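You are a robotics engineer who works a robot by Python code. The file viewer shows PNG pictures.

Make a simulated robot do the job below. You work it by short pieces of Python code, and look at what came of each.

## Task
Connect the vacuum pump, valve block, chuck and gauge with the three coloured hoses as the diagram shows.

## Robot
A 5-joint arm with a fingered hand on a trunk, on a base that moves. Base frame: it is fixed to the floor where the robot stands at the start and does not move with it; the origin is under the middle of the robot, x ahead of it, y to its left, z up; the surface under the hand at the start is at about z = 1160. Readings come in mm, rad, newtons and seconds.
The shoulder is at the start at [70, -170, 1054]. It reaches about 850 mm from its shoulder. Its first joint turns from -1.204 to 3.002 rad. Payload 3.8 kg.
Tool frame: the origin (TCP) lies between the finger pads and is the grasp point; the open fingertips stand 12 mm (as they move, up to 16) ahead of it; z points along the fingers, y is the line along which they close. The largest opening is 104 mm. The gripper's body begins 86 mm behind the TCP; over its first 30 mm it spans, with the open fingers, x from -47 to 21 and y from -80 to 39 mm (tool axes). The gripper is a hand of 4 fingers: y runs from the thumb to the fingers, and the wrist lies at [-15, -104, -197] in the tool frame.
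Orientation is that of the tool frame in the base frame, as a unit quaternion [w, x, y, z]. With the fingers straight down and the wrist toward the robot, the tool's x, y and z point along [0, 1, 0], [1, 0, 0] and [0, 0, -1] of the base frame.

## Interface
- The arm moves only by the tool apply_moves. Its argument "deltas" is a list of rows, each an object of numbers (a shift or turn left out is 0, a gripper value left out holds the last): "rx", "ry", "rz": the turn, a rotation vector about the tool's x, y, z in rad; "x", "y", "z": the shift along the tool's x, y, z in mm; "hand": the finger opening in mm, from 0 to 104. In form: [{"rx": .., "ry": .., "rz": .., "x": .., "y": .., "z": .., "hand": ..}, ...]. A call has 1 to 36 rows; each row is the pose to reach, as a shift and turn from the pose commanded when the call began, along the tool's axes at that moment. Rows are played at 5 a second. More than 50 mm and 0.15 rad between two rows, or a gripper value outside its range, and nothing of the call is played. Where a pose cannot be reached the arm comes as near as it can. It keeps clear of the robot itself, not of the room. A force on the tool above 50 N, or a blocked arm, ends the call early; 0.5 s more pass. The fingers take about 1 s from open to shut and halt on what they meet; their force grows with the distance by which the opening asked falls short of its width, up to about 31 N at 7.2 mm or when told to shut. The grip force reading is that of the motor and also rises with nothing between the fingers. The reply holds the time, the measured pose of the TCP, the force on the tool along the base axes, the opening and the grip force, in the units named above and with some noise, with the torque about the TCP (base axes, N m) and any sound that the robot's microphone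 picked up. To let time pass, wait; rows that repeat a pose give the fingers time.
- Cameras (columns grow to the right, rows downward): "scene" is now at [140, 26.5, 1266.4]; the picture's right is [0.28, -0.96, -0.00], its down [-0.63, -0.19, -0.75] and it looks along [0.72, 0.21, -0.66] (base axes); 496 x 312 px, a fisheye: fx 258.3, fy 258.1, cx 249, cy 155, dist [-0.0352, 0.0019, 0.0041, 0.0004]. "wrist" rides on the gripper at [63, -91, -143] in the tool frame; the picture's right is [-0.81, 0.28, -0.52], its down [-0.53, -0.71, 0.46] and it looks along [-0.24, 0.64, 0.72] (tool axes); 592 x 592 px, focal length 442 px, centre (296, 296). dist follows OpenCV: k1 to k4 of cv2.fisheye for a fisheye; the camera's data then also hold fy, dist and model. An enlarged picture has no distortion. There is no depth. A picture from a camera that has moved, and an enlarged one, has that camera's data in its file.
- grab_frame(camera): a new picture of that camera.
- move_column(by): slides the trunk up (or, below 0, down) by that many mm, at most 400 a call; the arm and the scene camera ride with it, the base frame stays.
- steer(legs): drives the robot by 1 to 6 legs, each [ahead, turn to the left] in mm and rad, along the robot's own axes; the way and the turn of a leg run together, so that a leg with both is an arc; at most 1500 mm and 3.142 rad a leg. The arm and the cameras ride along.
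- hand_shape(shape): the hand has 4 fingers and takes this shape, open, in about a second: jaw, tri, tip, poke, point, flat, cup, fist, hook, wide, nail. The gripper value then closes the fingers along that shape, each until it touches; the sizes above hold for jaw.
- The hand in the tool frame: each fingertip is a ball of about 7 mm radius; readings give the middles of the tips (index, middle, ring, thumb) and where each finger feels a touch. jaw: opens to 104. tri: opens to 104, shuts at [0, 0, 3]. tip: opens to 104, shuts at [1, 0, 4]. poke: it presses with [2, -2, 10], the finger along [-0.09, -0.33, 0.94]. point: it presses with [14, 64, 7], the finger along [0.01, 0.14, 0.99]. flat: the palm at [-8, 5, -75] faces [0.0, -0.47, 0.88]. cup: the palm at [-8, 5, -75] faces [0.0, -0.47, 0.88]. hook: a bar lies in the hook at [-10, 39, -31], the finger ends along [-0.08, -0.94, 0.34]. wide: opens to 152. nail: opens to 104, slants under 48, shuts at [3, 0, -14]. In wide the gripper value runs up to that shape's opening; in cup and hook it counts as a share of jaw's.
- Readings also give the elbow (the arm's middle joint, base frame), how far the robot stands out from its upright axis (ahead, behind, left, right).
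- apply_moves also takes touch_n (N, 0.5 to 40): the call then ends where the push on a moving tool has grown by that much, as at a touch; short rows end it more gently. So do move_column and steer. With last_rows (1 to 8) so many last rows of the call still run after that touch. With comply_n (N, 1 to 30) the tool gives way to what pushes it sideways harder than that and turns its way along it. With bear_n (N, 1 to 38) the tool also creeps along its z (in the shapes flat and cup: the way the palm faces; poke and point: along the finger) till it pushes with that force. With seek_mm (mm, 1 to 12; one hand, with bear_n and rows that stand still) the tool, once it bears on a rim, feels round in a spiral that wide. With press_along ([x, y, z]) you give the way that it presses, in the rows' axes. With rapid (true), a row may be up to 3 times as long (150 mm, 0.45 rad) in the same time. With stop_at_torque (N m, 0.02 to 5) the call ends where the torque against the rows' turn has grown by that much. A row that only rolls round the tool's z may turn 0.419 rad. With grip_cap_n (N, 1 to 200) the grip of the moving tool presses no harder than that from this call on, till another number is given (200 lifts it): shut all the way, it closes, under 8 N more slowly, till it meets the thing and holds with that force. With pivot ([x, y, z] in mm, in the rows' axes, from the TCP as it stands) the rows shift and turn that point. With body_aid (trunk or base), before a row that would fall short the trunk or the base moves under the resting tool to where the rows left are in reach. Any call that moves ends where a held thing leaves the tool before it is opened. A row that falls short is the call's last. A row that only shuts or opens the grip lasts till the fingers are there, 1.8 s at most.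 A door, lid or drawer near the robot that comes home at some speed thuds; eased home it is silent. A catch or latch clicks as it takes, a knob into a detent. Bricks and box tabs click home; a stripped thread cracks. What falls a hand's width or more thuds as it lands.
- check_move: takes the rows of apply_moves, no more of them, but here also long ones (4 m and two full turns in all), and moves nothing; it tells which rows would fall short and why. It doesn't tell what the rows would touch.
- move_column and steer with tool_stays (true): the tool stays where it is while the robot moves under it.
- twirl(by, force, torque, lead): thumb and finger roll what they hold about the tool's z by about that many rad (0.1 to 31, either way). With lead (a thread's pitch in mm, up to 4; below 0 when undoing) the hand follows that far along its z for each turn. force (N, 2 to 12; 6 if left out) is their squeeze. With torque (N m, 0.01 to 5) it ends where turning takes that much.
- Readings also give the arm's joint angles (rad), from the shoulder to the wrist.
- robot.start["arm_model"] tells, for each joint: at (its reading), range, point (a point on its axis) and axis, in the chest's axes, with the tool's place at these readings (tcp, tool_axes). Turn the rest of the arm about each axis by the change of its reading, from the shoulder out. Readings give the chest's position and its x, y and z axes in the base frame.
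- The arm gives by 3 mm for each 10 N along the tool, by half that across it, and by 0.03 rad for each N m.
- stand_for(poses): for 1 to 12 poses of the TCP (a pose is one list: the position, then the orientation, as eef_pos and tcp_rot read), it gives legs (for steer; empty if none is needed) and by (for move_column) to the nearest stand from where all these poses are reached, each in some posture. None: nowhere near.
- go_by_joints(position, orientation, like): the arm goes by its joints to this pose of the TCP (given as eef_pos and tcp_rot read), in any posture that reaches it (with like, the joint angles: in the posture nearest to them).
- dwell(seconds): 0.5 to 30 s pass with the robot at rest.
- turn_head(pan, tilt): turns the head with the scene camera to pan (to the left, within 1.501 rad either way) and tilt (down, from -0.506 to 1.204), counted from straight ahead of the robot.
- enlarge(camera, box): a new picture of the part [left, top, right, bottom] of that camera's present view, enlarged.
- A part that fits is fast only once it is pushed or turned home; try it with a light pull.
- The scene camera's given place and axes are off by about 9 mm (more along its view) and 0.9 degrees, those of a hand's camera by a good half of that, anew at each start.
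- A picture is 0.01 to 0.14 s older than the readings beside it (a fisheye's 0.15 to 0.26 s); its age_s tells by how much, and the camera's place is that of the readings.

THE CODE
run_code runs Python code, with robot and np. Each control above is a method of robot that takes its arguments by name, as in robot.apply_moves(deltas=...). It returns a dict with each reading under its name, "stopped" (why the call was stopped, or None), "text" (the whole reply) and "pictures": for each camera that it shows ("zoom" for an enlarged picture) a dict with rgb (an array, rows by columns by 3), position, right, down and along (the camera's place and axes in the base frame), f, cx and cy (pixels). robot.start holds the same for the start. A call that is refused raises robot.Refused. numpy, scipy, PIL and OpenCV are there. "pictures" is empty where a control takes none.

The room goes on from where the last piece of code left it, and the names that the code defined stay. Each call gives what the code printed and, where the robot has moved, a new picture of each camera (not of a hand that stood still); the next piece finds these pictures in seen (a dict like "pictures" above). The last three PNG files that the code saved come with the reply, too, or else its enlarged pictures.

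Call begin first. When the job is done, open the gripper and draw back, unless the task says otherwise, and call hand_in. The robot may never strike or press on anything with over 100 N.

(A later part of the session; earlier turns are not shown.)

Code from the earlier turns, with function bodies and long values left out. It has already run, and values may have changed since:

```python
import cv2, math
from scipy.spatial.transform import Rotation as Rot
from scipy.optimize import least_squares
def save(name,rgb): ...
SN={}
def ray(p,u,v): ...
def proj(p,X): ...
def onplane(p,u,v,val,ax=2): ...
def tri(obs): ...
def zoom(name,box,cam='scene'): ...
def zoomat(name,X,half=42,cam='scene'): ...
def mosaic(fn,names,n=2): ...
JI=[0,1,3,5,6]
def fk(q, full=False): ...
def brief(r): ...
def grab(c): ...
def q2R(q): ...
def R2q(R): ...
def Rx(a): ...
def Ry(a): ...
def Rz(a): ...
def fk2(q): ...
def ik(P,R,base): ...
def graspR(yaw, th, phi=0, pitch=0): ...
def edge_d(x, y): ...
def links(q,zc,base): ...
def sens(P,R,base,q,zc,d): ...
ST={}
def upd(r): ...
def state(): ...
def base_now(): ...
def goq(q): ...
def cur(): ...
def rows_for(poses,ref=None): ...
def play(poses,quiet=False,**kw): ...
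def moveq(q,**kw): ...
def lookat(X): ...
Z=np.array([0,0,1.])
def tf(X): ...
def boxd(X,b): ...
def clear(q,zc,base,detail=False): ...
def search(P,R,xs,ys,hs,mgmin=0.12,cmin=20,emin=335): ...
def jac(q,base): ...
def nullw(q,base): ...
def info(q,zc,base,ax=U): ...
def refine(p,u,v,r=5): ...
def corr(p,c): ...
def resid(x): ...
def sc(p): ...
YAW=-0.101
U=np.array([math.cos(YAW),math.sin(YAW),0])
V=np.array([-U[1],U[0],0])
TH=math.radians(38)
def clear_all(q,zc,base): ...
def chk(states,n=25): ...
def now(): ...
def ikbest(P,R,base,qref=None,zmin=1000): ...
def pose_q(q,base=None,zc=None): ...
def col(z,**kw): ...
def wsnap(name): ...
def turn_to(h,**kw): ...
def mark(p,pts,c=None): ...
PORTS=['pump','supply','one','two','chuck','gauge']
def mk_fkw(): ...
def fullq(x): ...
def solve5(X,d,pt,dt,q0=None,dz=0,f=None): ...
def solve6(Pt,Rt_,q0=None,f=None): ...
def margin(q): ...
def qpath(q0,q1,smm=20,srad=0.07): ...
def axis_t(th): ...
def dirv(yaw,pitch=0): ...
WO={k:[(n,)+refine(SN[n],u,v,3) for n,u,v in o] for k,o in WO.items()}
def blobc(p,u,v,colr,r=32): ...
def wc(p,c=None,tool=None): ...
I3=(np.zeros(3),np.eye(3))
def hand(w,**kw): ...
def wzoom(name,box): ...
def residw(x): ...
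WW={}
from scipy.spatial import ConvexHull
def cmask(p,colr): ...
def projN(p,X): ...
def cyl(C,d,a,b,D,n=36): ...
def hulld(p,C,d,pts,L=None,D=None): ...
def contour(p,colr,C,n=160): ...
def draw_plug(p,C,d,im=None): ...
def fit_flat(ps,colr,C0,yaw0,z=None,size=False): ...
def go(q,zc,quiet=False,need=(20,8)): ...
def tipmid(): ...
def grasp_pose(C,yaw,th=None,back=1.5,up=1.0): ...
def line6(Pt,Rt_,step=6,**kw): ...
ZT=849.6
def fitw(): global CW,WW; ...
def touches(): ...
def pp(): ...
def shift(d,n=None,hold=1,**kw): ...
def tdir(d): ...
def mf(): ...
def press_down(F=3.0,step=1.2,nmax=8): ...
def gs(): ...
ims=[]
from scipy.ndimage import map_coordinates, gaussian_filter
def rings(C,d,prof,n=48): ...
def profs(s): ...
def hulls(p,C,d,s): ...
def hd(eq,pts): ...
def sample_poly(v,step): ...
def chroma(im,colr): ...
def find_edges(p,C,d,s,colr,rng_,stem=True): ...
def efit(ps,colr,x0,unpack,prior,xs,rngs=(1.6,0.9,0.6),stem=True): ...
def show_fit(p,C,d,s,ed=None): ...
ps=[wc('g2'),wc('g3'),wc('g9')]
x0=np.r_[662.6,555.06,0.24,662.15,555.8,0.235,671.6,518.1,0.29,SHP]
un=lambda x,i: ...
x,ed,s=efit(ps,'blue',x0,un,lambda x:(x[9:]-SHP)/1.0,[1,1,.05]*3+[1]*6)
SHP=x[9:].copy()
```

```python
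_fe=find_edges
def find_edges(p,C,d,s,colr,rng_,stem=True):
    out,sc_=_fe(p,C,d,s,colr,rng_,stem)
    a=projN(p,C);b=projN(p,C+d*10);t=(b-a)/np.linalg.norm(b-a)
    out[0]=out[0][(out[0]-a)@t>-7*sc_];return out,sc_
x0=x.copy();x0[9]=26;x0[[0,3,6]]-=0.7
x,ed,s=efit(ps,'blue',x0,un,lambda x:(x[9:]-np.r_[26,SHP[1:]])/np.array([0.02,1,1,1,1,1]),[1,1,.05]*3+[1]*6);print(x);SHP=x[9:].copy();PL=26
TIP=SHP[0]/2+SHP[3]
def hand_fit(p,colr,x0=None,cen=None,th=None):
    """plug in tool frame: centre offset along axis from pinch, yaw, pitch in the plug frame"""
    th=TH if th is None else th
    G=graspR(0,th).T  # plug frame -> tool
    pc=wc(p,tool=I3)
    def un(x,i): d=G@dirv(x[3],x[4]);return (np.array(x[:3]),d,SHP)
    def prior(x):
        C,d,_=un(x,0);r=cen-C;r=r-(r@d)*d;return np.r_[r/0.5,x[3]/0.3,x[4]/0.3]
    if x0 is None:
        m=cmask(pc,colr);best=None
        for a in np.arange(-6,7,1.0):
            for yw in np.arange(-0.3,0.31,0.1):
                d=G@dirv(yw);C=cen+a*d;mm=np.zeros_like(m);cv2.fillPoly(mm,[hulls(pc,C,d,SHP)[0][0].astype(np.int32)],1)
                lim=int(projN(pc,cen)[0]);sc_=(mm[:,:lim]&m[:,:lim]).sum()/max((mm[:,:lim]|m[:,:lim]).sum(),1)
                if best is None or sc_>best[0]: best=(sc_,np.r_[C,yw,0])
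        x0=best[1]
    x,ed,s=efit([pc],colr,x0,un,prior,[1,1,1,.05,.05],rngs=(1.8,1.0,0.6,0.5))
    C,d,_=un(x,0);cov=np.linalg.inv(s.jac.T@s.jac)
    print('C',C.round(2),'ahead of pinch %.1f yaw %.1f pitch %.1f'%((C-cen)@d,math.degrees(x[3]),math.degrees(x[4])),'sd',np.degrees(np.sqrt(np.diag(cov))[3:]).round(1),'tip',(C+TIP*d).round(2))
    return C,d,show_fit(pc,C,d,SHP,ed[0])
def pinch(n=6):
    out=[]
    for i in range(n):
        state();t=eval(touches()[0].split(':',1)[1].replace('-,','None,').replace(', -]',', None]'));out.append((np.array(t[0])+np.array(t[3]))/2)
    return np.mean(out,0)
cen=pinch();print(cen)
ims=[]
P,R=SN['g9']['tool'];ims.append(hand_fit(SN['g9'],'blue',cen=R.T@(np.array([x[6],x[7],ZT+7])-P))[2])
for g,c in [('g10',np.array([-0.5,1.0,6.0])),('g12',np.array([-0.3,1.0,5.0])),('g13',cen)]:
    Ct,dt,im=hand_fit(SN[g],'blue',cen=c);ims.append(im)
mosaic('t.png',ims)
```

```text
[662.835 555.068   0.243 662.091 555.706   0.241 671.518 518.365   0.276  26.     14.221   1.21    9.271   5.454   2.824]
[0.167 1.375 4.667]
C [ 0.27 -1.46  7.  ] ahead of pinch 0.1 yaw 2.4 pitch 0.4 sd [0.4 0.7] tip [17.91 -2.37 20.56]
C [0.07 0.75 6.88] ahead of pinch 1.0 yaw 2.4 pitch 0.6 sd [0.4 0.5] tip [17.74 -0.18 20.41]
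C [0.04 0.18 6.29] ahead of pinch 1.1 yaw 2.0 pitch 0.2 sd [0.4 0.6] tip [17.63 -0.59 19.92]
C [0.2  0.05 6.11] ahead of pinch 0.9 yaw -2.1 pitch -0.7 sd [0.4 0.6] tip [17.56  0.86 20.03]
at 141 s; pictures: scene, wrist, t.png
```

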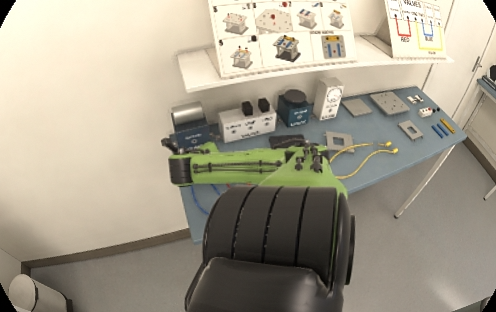

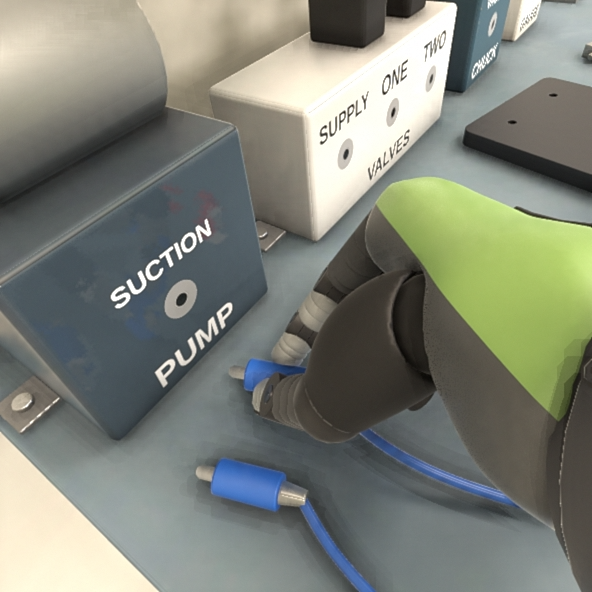

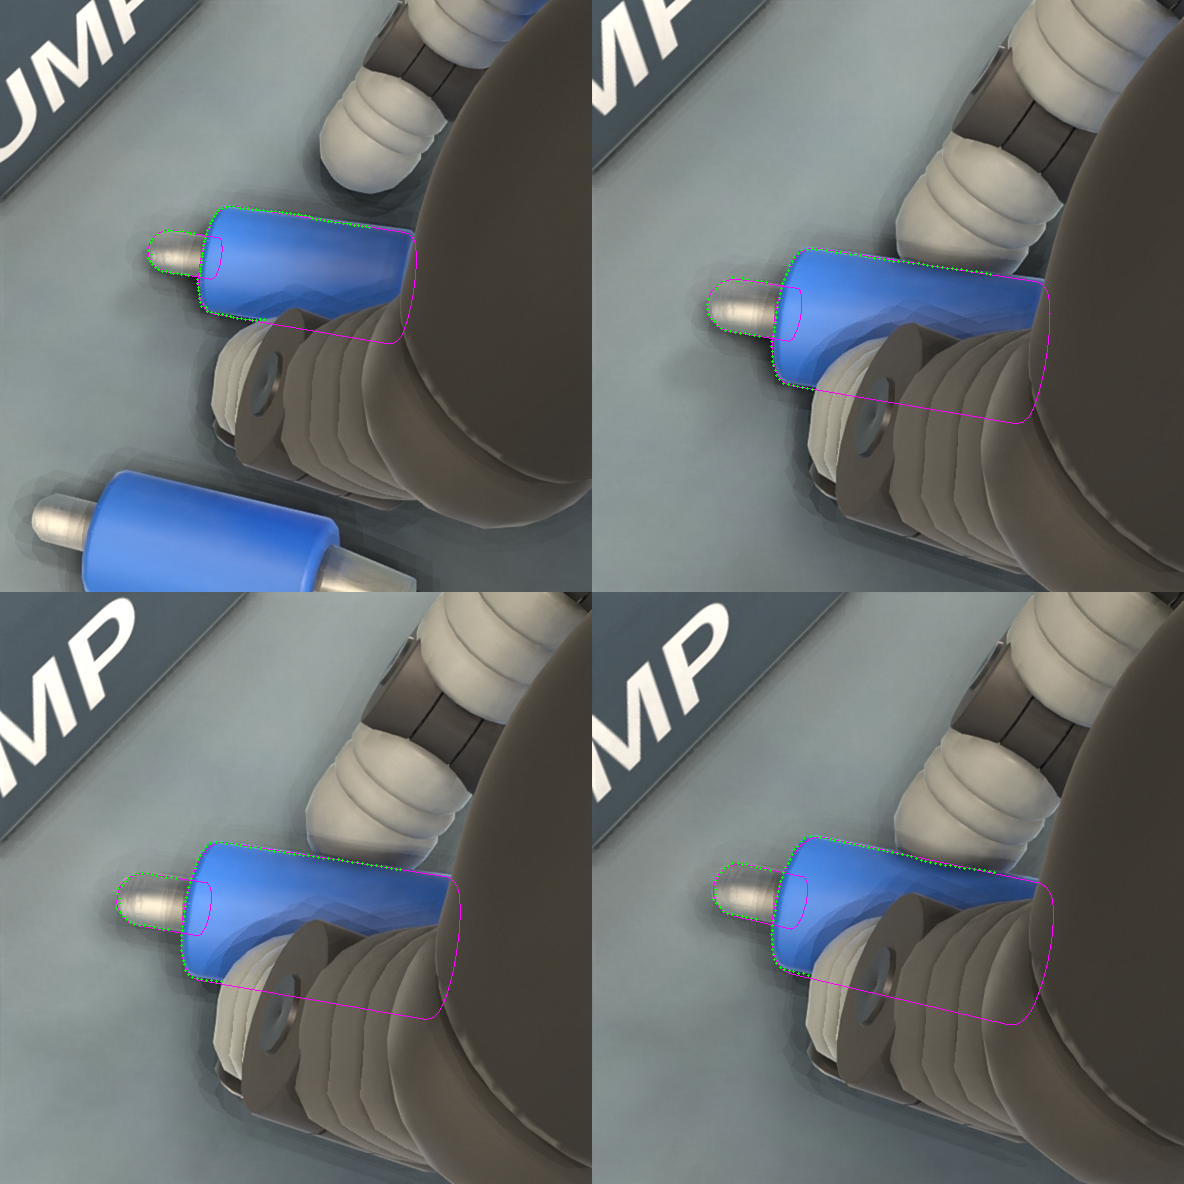

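```python
PORT={k:WW[k].copy() for k in PORTS if k in WW}
PORT['chuck']=np.array([676.8,128.5,894.7]);PORT['gauge']=np.array([663.0,-8,894.7])
tipT=Ct+TIP*dt;dT=dt.copy()
def plan_ins(port,base,tipT,dT,phis=(0,10,20),back=0):
    out=[]
    for phi in phis:
        R0=graspR(YAW,TH,math.radians(phi));a=R0@dT;ax=np.cross(a,U);R=Rot.from_rotvec(ax).as_matrix()@R0
        for q,zc,mg in ik(PORT[port]-back*U-R@tipT,R,base):
            if zc>1000: out.append((phi,q,zc,mg))
    return out
b=np.array(base_now())
for h in (0.35,0.45,0.55):
    bb=np.array([b[0],b[1],h])
    for phi,q,zc,mg in plan_ins('chuck',bb,tipT,dT): print(h,phi,q[JI].round(2),round(zc),round(mg,2),clear_all(q,zc,bb),info(q,zc,bb))
s0=now();P,R=cur()
q1,e=solve5(np.array([605,490,955.]),dirv(0.15),np.zeros(3),dT,dz=85);print(q1,e,margin(q1))
bb=np.array([b[0],b[1],0.48])
print(chk([s0,(s0[0],s0[1]+85,b),(q1,s0[1]+85,b),(q1,s0[1]+110,b),(q1,s0[1]+110,bb)]),pose_q(q1,bb,s0[1]+110)[0])
```

```text
0.35 0 [ 0.03  0.87  1.26 -1.06  2.3 ] 1327 0.7 (49, 9, 'dev', 'dev') wf(u,v,z)=[-0.4  -0.54  0.74] roll/10mm(u,v,z)=[-0.5 -0.7  1. ]
0.35 10 [ 0.23  0.71  0.7  -0.61  2.22] 1440 0.67 (54, 9, 'dev', 'dev') wf(u,v,z)=[-0.33 -0.51  0.79] roll/10mm(u,v,z)=[-0.4 -0.6  0.9]
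0.45 0 [-0.09  0.9   1.13 -0.93  2.46] 1369 0.55 (49, 9, 'dev', 'dev') wf(u,v,z)=[-0.28 -0.43  0.86] roll/10mm(u,v,z)=[-0.4 -0.6  1.1]
0.45 10 [ 0.23  0.73  0.47 -0.44  2.29] 1466 0.43 (54, 9, 'dev', 'dev') wf(u,v,z)=[-0.39 -0.28  0.88] roll/10mm(u,v,z)=[-0.5 -0.4  1.1]
0.55 0 [-0.18  0.91  0.99 -0.81  2.59] 1401 0.41 (49, 9, 'dev', 'dev') wf(u,v,z)=[-0.18 -0.32  0.93] roll/10mm(u,v,z)=[-0.2 -0.4  1.3]
[-0.515  0.958  0.     1.988  0.    -1.668  2.919] 1.1825391569855055e-05 0.08320360607073507
[(44, 'table', 0, np.float64(0.0)), (0, 'table', 0, np.float64(0.0))] [513.626 262.946 981.243]
at 141 s; pictures: none, as the robot has not moved
```

```python
q1,e=solve5(np.array([620,490,955.]),dirv(0.15),np.zeros(3),dT,dz=85);print(q1,e,margin(q1))
print(chk([(s0[0],s0[1]+85,b),(q1,s0[1]+85,b),(q1,s0[1]+110,b),(q1,s0[1]+110,bb)]))
col(s0[1]+85);gs()
moveq(q1,quiet=True);gs()
col(s0[1]+110)
turn_to(0.68);gs();wsnap('k9')
lookat([600,450,860]);zoomat('z1',[580,450,860],60)
```

```text
[-0.474  0.955  0.     1.94   0.    -1.651  2.879] 1.1825391552434518e-05 0.12280572417062663
[(36, 'shelf', 2, np.float64(0.17)), (27, 'dev', 0, np.float64(0.0))]
w 0.1 F 4.8 [0.7, 8.2, 4.5] [0.5, -4.8, 2.9] [] the held thing left the tool; the commanded pose is now the measured one
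w 0.1 F 28.0 [5.1, -12.0, -4.2] [-5.9, 7.8, -2.7] [] None
w 0.1 F 28.3 [5.4, -11.5, -2.4] [-5.9, 7.8, -2.7] [] None
at 147 s; pictures: scene, wrist, 248_zoom.png
```

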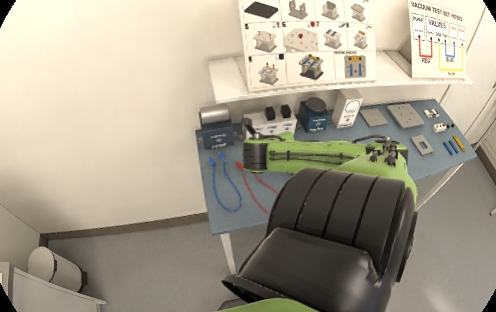

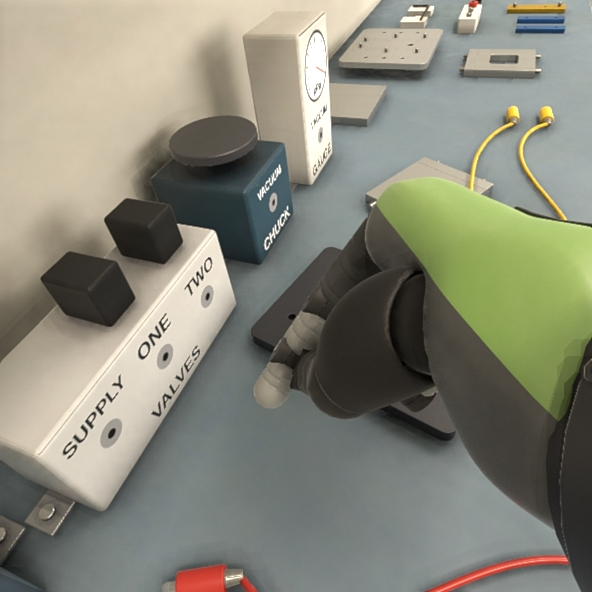

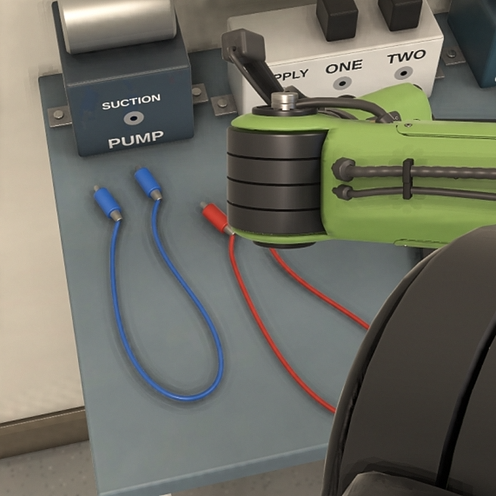

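```python
hand(24,grip_cap_n=6);gs()
WO['gauge']=[]
for k,(u,v) in {'supply':(111,432),'one':(165,356),'two':(207,296),'chuck':(273,202),'gauge':(320,134)}.items(): WO[k].append(('k9',)+refine(SN['k9'],u,v,3))
WO['gauge']+=[('k3',)+refine(SN['k3'],434,89,2),('k6',)+refine(SN['k6'],287,129,2),('k7',)+refine(SN['k7'],374,68,2)]
WO['chuck']=[o for o in WO['chuck'] if o[0]!='k1']
fitw()
turn_to(0.88);state();wsnap('k10')
p=wzoom('g14',[100,350,340,590])
```

```text
w 23.7 F 0.1 [0.4, 18.9, 3.9] [0.0, -19.5, 3.6] [] None
[-0.003  0.002  0.001  6.355  0.397 -8.415] 0.7492511869356492 [ 0.203  0.089  0.898  0.129 -0.306 -0.06  -1.153 -0.661]
pump [717.9 513.3 895. ] [662.5 583.  895. ] [('k1', [0.6, 0.3]), ('k2', [1.8, -0.8]), ('k3', [-0.2, -0.8]), ('k4', [0.9, 1.3]), ('k5', [-0.9, 0.9]), ('k7', [-1.4, 0.0]), ('k8', [-0.4, -0.6])]
supply [703.8 377.8 894.6] [662.1 446.9 894.6] [('k2', [1.2, -0.4]), ('k3', [-0.3, -0.4]), ('k4', [0.7, 0.7]), ('k5', [-0.7, 0.5]), ('k6', [-0.1, -1.4]), ('k7', [-1.0, 0.1]), ('k8', [0.2, -0.7]), ('k9', [-0.0, 1.3])]
one [697.4 318.2 894.8] [661.7 386.9 894.8] [('k1', [0.6, -0.1]), ('k2', [1.0, -0.1]), ('k3', [-0.4, -0.4]), ('k4', [0.6, 0.6]), ('k5', [-0.7, 0.4]), ('k6', [-0.6, -0.7]), ('k7', [-0.9, 0.0]), ('k8', [0.2, -0.4]), ('k9', [0.1, 0.6])]
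two [691.  258.6 894.7] [661.4 327.  894.7] [('k1', [0.6, -0.3]), ('k2', [0.9, -0.2]), ('k3', [-0.4, -0.3]), ('k4', [0.6, 0.3]), ('k5', [-0.6, 0.2]), ('k6', [-0.7, -0.4]), ('k7', [-0.8, 0.2]), ('k8', [0.2, -0.4]), ('k9', [0.1, 0.5])]
chuck [673.5 129.7 895.1] [657.  197.  895.1] [('k2', [0.3, -0.8]), ('k3', [-0.5, -0.4]), ('k5', [-1.1, 0.4]), ('k6', [-0.7, -0.2]), ('k7', [-1.9, 0.3]), ('k9', [3.5, 0.6])]
h1 [630.4 241.1 863.6] [602.9 303.4 863.6] [('k1', [0.8, -0.1]), ('k4', [0.6, 0.5]), ('k5', [-0.3, 0.3]), ('k6', [-0.9, -0.7]), ('k7', [-0.8, 0.3]), ('k8', [0.3, -0.0])]
blue1 [663.  556.  856.8] [603.6 620.  856.8] [('k2', [1.8, -1.5]), ('k3', [0.1, -1.2]), ('k4', [1.6, 1.7]), ('k5', [-1.7, 1.3]), ('k7', [-1.5, 0.2])]
blue2 [672.8 518.3 856.7] [617.1 583.5 856.7] [('k2', [1.0, -0.9]), ('k3', [-0.3, -0.7]), ('k4', [1.1, 1.6]), ('k7', [-1.8, 0.3])]
gauge [662.2  -8.9 894.9] [659.8  57.9 894.9] [('k9', [0.4, -0.2]), ('k3', [0.0, -0.2]), ('k6', [-0.5, 1.0]), ('k7', [0.1, -0.2])]
at 150 s; pictures: scene, wrist, 254_zoom.png
```

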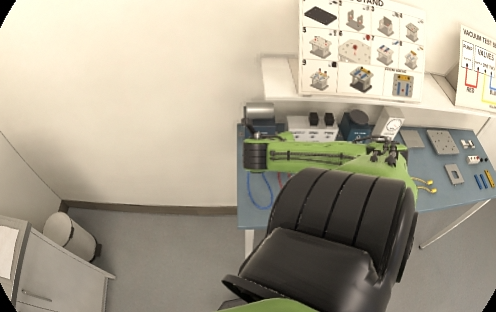

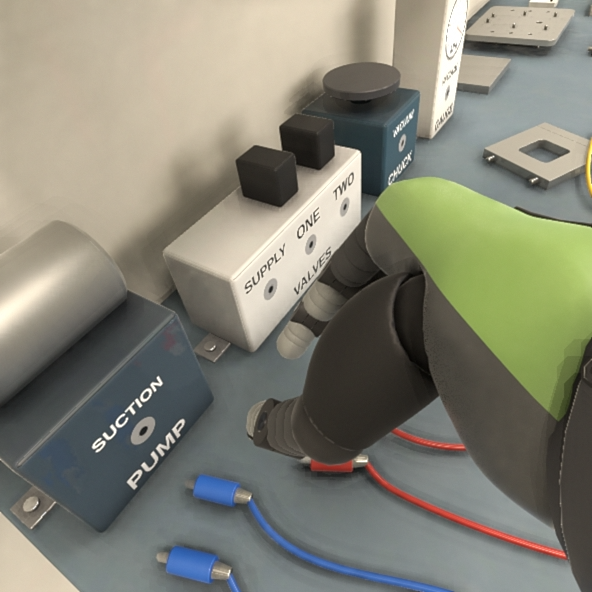

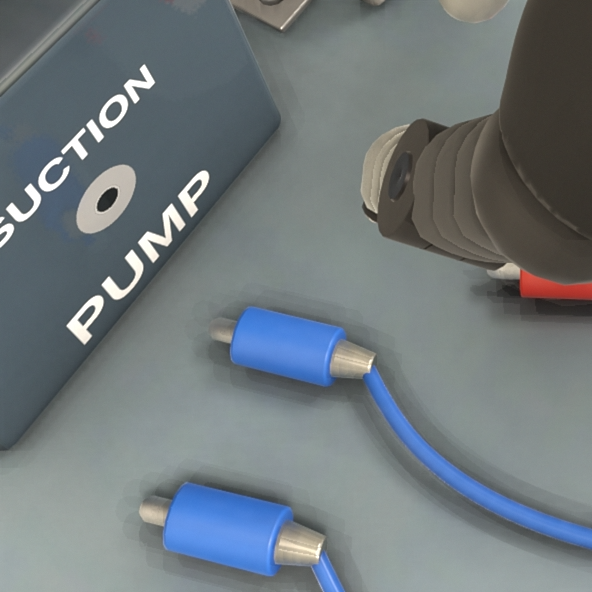

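```python
ZC=857.0;ZTOUCH=861.8
def wzoom_at(name,X,half=80):
    pc=wc(dict(cx=296.,cy=296.,f=441.7),tool=cur());u,v=projN(pc,np.array(X,float))
    u=min(max(u,half),592-half);v=min(max(v,half),592-half)
    return wzoom(name,[round(u-half),round(v-half),round(u-half)+2*half,round(v-half)+2*half])
def locate(colr,C0,yaw0,half=80,coarse=True):
    state();p=wzoom_at('loc',C0,half);pc=wc(p)
    if coarse: C0,yaw0,e=fit_flat([pc],colr,np.array(C0,float),yaw0,z=ZC)
    un=lambda x,i:(np.array([x[0],x[1],ZC]),dirv(x[2]),SHP)
    x,ed,s=efit([pc],colr,[C0[0],C0[1],yaw0],un,lambda x:np.zeros(0),[1,1,.05])
    C=np.array([x[0],x[1],ZC]);P,R=cur();print('plug',C.round(1),'yaw %.3f'%x[2],'rel tips',(Rz(x[2]).T@(C-P-R@tipmid())).round(1),'edges',[len(e) for e in ed[0][0]])
    return C,x[2],show_fit(pc,*un(x,0),ed[0])
def gpose(C,yaw,back=2.0,th=None):
    R=graspR(yaw,TH if th is None else th);P=np.array(C)-back*dirv(yaw)-R@np.array([0.2,0,3.3]);P[2]=ZTOUCH;return P,R
def hover(C,yaw,h=12,qref=None):
    Pg,Rg=gpose(C,yaw);s=ikbest(Pg+[0,0,h],Rg,base_now(),qref)
    q,dz,e=solve6(Pg+[0,0,h],Rg,s[0]);zc=ST['chest position'][2]+dz;print('hover q',q[JI].round(2),round(zc),'margin',round(margin(q),2))
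    go(q,zc+25,quiet=True);r=col(zc,touch_n=4);state();print('hover err',(cur()[0]-Pg).round(1),np.degrees(Rot.from_matrix(cur()[1]@Rg.T).as_rotvec()).round(1),r['stopped'])
def settle(C,yaw,h=4.0):
    Pg,Rg=gpose(C,yaw);q,dz,e=solve6(Pg+[0,0,h],Rg)
    f=mk_fkw();play([f(q)]*2,quiet=True);d=Pg[2]+h-cur()[0][2]
    if abs(d)>0.7: upd(robot.move_column(by=float(d),touch_n=3))
    state();print('settle err',(cur()[0]-Pg).round(1),np.degrees(Rot.from_matrix(cur()[1]@Rg.T).as_rotvec()).round(1),touches())
C,yaw,im=locate('blue',[672,518,ZC],0.25)
hover(C,yaw,8)
C,yaw,im2=locate('blue',C,yaw,coarse=False)
mosaic('t.png',[im,im2])
```

```text
plug [671.  515.3 857. ] yaw 0.206 rel tips [  52.5   14.6 -120.5] edges [109, 25]
hover q [-0.28  0.91  1.81 -1.63  2.7 ] 1278 margin 0.3
hover err [1.  0.1 6.9] [ 0.   0.  -0.3] None
plug [671.2 515.9 857. ] yaw 0.200 rel tips [ 1.   0.4 -9. ] edges [76, 29]
at 157 s; pictures: scene, wrist, t.png
```

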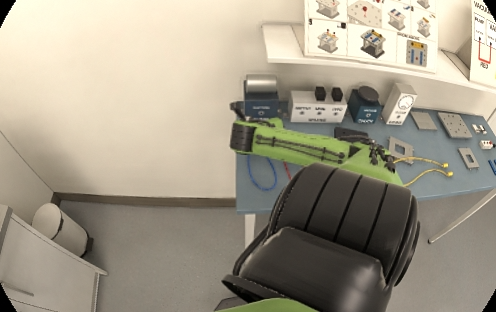

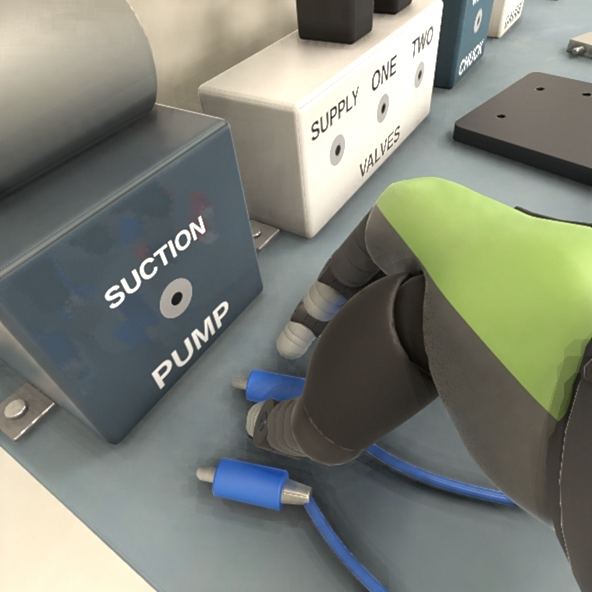

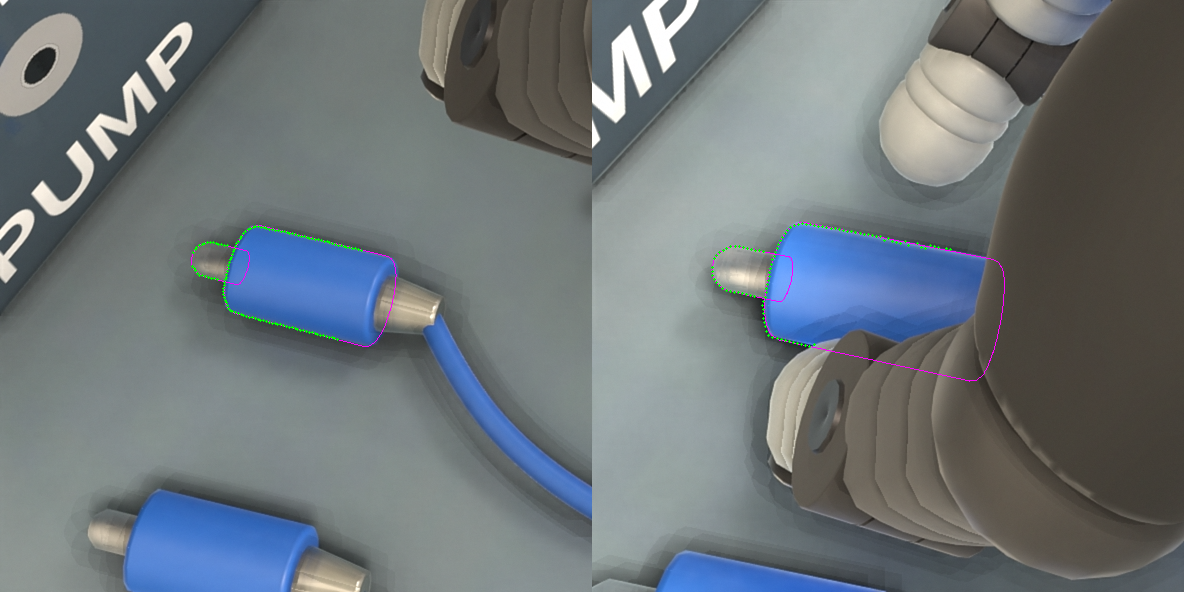

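```python
def descend():
    for i in range(6):
        d=ZTOUCH-1.0-cur()[0][2]
        r=upd(robot.move_column(by=float(min(d,-1.2))));state();f=mf();print(ST['eef_pos'],f,touches())
        if f[2]>1.2: break
descend()
r=upd(robot.apply_moves(deltas=[{'hand':0}]*3,grip_cap_n=6));gs();state();gs();print(mf())
r=upd(robot.move_column(by=8));gs();state();gs();print(mf())
r=upd(robot.apply_moves(deltas=[{'hand':0}]*3,grip_cap_n=12));gs();state();gs()
ims=[wzoom('g15',[200,300,340,440])['rgb']]
for i in range(3):
    r=upd(robot.move_column(by=6));gs()
    if r['stopped']: break
ims.append(wzoom('g16',[200,300,340,440])['rgb']);mosaic('t.png',ims)
```

```text
[669.3, 515.8, 861.4] [-0.48 -0.09  2.46] ['touch: [-, -, -, [-5.9, -21.0, 12.2]]']
w 8.3 F 3.0 [0.7, 12.0, 3.9] [1.1, -11.2, 2.9] ['touch: [[0.7, 6.4, 5.2], -, -, [-1.1, -7.6, 6.6]]'] None
w 8.7 F 2.4 [0.7, 12.0, 3.9] [1.1, -11.2, 2.9] ['touch: [[1.4, 6.3, 5.4], -, -, [-0.3, -7.3, 5.5]]'] None
[0.5  0.   1.12]
w 8.8 F 2.3 [0.7, 12.0, 3.9] [1.0, -13.2, 2.5] ['touch: [[0.7, 6.8, 4.9], -, -, [1.2, -6.7, 4.1]]'] None
w 8.8 F 3.3 [0.7, 12.0, 3.9] [1.0, -13.2, 2.5] ['touch: [[1.4, 7.2, 5.2], -, -, [1.6, -6.5, 3.9]]'] None
[-0.01 -0.01 -0.06]
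w 6.2 F 5.4 [0.7, 12.0, 3.9] [1.4, -11.5, 3.7] ['touch: [[-0.6, 6.8, 4.6], -, -, [0.7, -6.1, 5.3]]'] None
w 6.7 F 5.6 [0.7, 12.0, 3.9] [1.4, -11.5, 3.7] ['touch: [[-0.7, 7.9, 4.9], -, -, [0.7, -6.1, 4.2]]'] None
w 9.0 F 5.7 [0.7, 12.0, 3.9] [1.4, -11.5, 3.7] ['touch: [[0.4, 7.1, 5.1], -, -, [0.9, -5.4, 3.8]]'] None
w 8.9 F 5.0 [0.7, 12.0, 3.9] [1.4, -11.5, 3.7] ['touch: [[1.0, 7.0, 5.0], -, -, [0.8, -6.4, 3.5]]'] None
w 8.2 F 5.7 [1.7, 11.7, 4.1] [0.7, -12.3, 3.4] ['touch: [[0.3, 6.7, 4.2], -, -, [0.7, -7.4, 4.0]]'] None
at 165 s; pictures: scene, wrist, t.png
```

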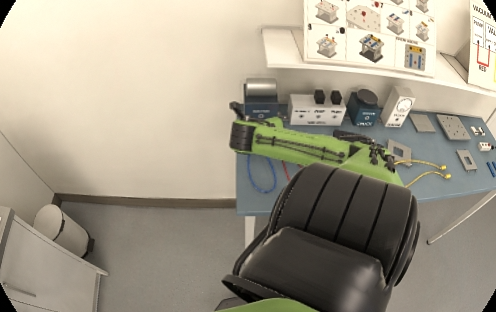

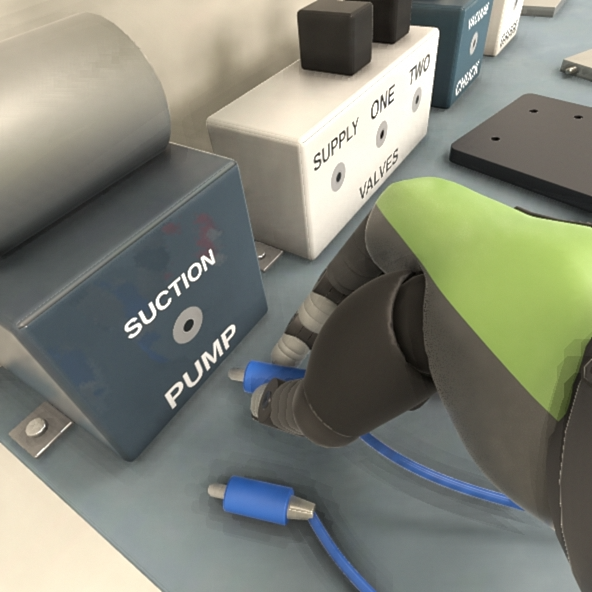

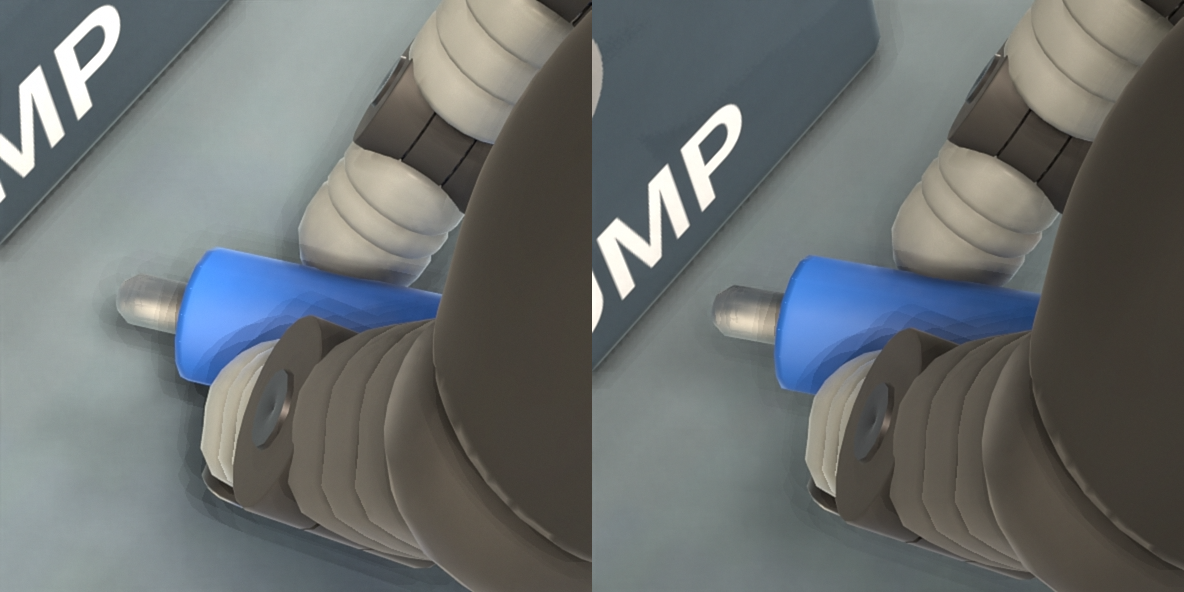

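```python
def held():
    t=np.array(ST['fingertips']);ok=t[0,1]-t[3,1]>19 and not (ST['stopped'] and 'left the tool' in ST['stopped'])
    gs()
    if not ok: raise RuntimeError('plug lost?')
for i in range(3):
    upd(robot.move_column(by=22));held()
im1=wzoom('g17',[200,300,340,440])['rgb']
q1,e=solve5(np.array([620,490,cur()[0][2]]),dirv(0.15),np.zeros(3),dT);print(q1,e,margin(q1))
play(qpath(ST['joint angles'],q1,smm=10),quiet=True);held()
upd(robot.move_column(by=22));held()
im2=wzoom('g18',[200,300,340,440])['rgb'];mosaic('t.png',[im1,im2]);print(ST['eef_pos'],ST['chest position'])
```

```text
w 8.2 F 4.8 [1.7, 11.7, 4.1] [0.7, -12.3, 3.4] ['touch: [[0.0, 6.9, 4.0], -, -, [0.2, -7.0, 3.8]]'] None
w 7.8 F 5.0 [1.7, 11.7, 4.1] [0.7, -12.3, 3.4] ['touch: [[-0.3, 7.3, 5.7], -, -, [-0.5, -7.4, 3.6]]'] None
w 7.8 F 5.8 [1.7, 11.7, 4.1] [0.7, -12.3, 3.4] ['touch: [[-0.3, 7.1, 4.2], -, -, [-0.3, -7.4, 3.9]]'] None
[-0.475  0.974  0.     1.975  0.    -1.705  2.868] 1.1874977060987629e-05 0.13363820614853195
w 9.3 F 5.5 [1.7, 11.7, 4.1] [1.7, -12.1, 3.1] ['touch: [[-0.1, 6.8, 4.3], -, -, [0.4, -6.9, 4.5]]'] None
w 9.5 F 5.5 [1.7, 11.7, 4.1] [1.7, -12.1, 3.1] ['touch: [[-0.2, 7.2, 4.5], -, -, [0.8, -7.2, 3.6]]'] None
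[617.7, 490.7, 974.8] [0.2, 605.5, 1384.5]
at 170 s; pictures: scene, wrist, t.png
```

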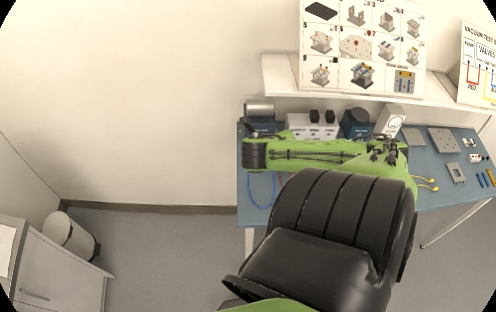

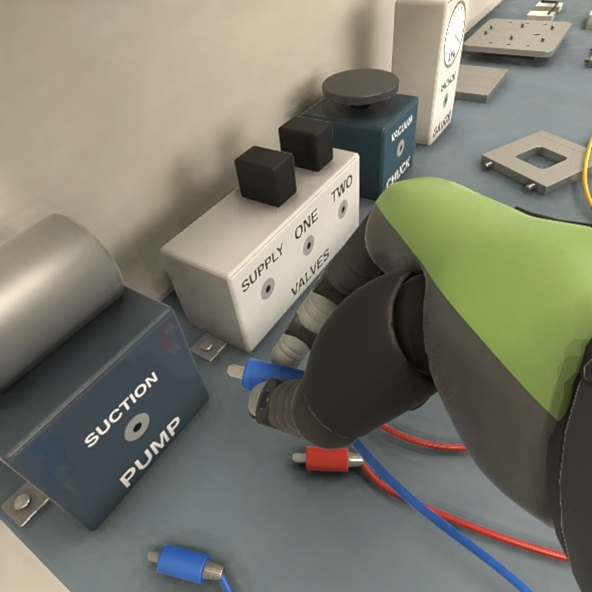

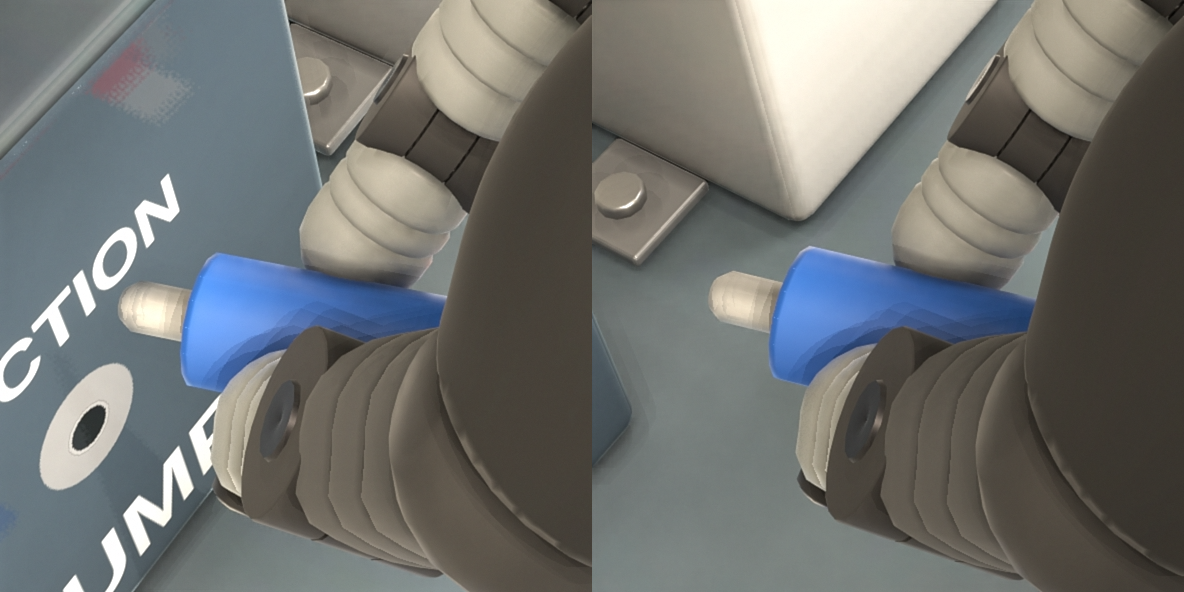

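```python
s0=now();print(chk([s0,(s0[0],s0[1],np.r_[s0[2][:2],0.48])]))
turn_to(0.68);held()
turn_to(0.48);held();state();wsnap('k11');print(ST['eef_pos'])
lookat([600,400,860]);zoomat('z1',[580,430,860],65)
```

```text
[(40, 'shelf', 0, np.float64(0.21)), (74, 'dev', 0, np.float64(0.0))]
w 8.8 F 5.6 [1.7, 11.7, 4.1] [0.2, -12.0, 2.7] ['touch: [[-0.9, 6.7, 3.9], -, -, [0.3, -6.8, 3.4]]'] None
w 8.8 F 5.6 [1.7, 11.7, 4.1] [0.2, -12.0, 2.7] ['touch: [[-0.3, 6.3, 5.7], -, -, [-0.2, -7.2, 4.6]]'] None
[527.1, 259.5, 976.6]
at 175 s; pictures: scene, wrist, 293_zoom.png
```

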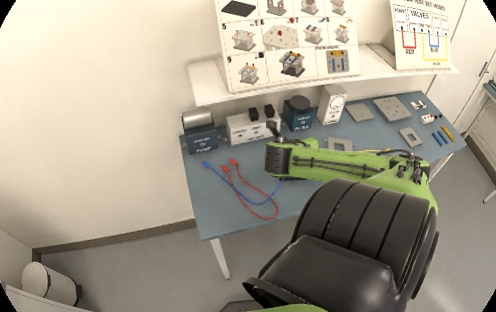

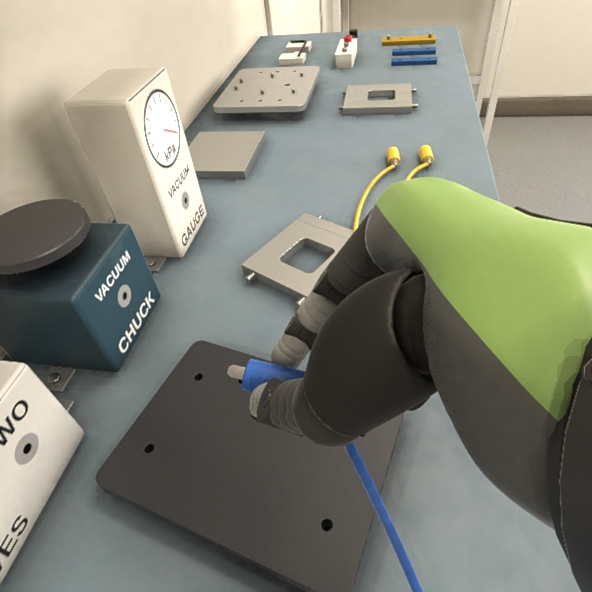

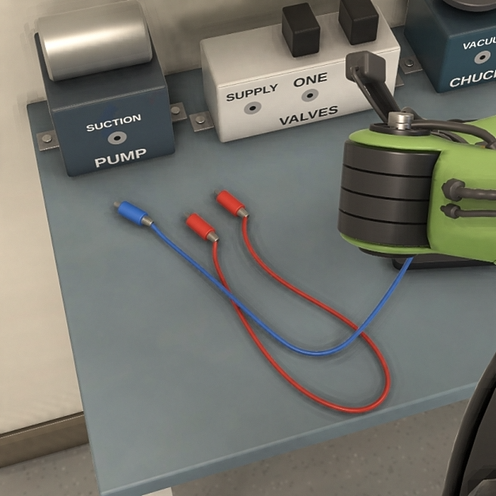

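```python
PORT={k:WW[k].copy() for k in PORTS};PORT['chuck']=np.array([678.,129.5,894.9])
def inhand(colr,name='h',th=None):
    global Ct,dT,tipT
    cen=pinch(3);p=wzoom(name,[190,300,330,440]);Ct,dT,im=hand_fit(p,colr,cen=cen,th=th);tipT=Ct+TIP*dT;return im
def roll_of(R): y=R[:,1];return math.degrees(math.atan2(-(y@Z),-(y@V)))
im=inhand('blue')
for back in (25,0,-9):
    q,e=solve5(PORT['chuck']-back*U,U,tipT,dT,np.array([-0.1,0.9,0,1.1,0,-0.9,2.5]));f=mk_fkw();print(back,q[JI].round(3),round(e,3),'roll',round(roll_of(f(q)[1]),1),clear_all(q,now()[1],now()[2]))
q,e=solve5(PORT['chuck']-25*U,U,tipT,dT,q)
print(chk([now(),(q,now()[1],now()[2])]))
print(np.array([p[0] for p in qpath(ST['joint angles'],q)]).round())
```

```text
C [ 0.06 -1.02  5.83] ahead of pinch 0.3 yaw -1.1 pitch 3.2 sd [0.3 0.5] tip [18.36 -0.58 18.52]
25 [-0.173  0.91   1.17  -1.021  2.487] 0.0 roll -3.2 (56, 26, 'dev', 'table')
0 [-0.046  0.884  1.039 -0.96   2.395] 0.0 roll -2.1 (35, 5, 'dev', 'dev')
-9 [ 0.002  0.874  0.985 -0.935  2.361] 0.0 roll -1.6 (29, -4, 'dev', 'dev')
[(42, 'shelf', 0, np.float64(0.33)), (26, 'table', 0, np.float64(1.0))]
[[542. 249. 967.]
 [556. 237. 959.]
 [569. 225. 950.]
 [582. 211. 942.]
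 [593. 197. 933.]
 [604. 182. 925.]
 [614. 166. 916.]
 [622. 150. 908.]
 [628. 134. 900.]]
at 177 s; pictures: scene, wrist, 298_zoom.png
```

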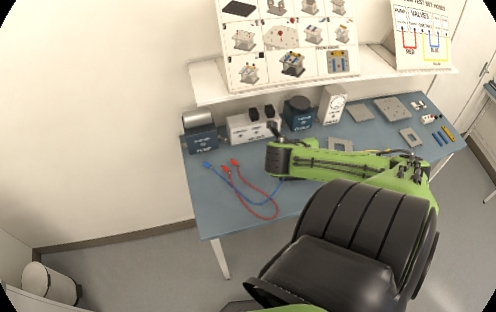

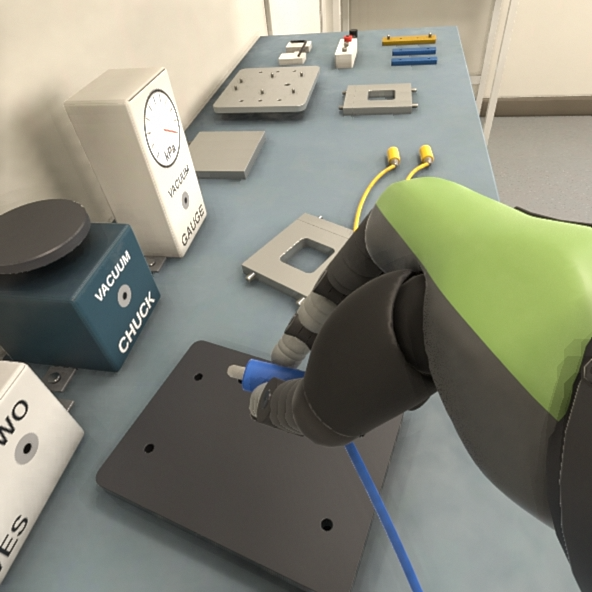

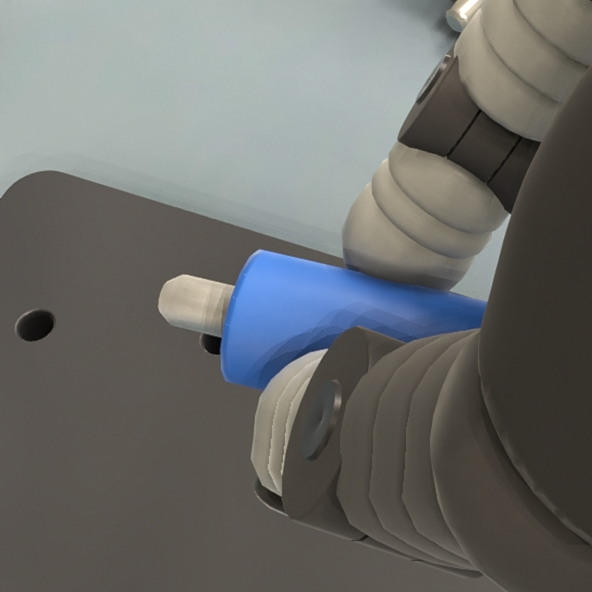

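```python
def ring_fit(p,X0,rad=None):
    """fit the dark hole of a port; returns pixel centre"""
    pc=wc(p);u,v=projN(pc,X0);sc_=pc['f']/((X0-pc['position'])@pc['along'])
    g=cv2.GaussianBlur(p['rgb'].astype(np.float32).max(2),(0,0),0.8)
    best=None
    for thr in (50,65,80):
        n,lab,st,cen=cv2.connectedComponentsWithStats((g<thr).astype(np.uint8))
        for i in range(1,n):
            a=st[i,4]/sc_**2
            if not(3<a<30): continue
            m=(lab==i).astype(np.uint8);k=int(sc_*2.2)|1;rg=(cv2.dilate(m,np.ones((k,k),np.uint8))>0)&(cv2.dilate(m,np.ones((k//2|1,k//2|1),np.uint8))==0)
            if np.median(g[rg])<95: continue
            fill=st[i,4]/max(cv2.contourArea(cv2.convexHull(np.argwhere(m)[:,::-1].astype(np.int32))),1)
            dd=np.hypot(*(cen[i]-[u,v]))/sc_
            if fill>0.9 and dd<9 and (best is None or dd<best[0]-1): best=(dd,cen[i],a)
        if best is not None: break
    return None if best is None else best[1]
PV={}
def see_port(port,half=55):
    state();nm='p%d'%len(SN);p=wzoom_at(nm,PORT[port],half);c=ring_fit(p,PORT[port])
    im=p['rgb'].copy()
    if c is not None: PV.setdefault(port,[]).append((nm,c[0],c[1]));cv2.circle(im,(int(c[0]),int(c[1])),2,(0,255,0),-1)
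    u,v=projN(wc(p),PORT[port]);cv2.circle(im,(int(u),int(v)),2,(255,0,255),-1)
    return im
def tri_port(port):
    X,e=tri([(wc(n),u,v) for n,u,v in PV[port]]);print(port,X.round(1),tf(X).round(1),e);return X
ims=[see_port('chuck')]
ps=qpath(ST['joint angles'],q,smm=10);n=len(ps)
play(ps[:n//2],quiet=True);held();ims.append(see_port('chuck'))
moveq(q,quiet=True);held();ims.append(see_port('chuck'))
tri_port('chuck');ims.append(inhand('blue'));mosaic('t.png',ims)
```

```text
w 8.5 F 5.2 [1.7, 11.7, 4.1] [2.5, -11.7, 3.0] ['touch: [[0.1, 7.0, 4.8], -, -, [0.8, -7.1, 4.1]]'] None
w 7.1 F 6.8 [2.4, 6.0, 3.7] [1.3, -7.1, 1.3] [] None
Traceback (most recent call last):
  File "code59", line 31, in <module>
    moveq(q,quiet=True);held();ims.append(see_port('chuck'))
                        ~~~~^^
  File "code56", line 5, in held
    if not ok: raise RuntimeError('plug lost?')
               ^^^^^^^^^^^^^^^^^^^^^^^^^^^^^^^^
RuntimeError: plug lost?
at 181 s; pictures: scene, wrist, 301_zoom.png, 304_zoom.png
```

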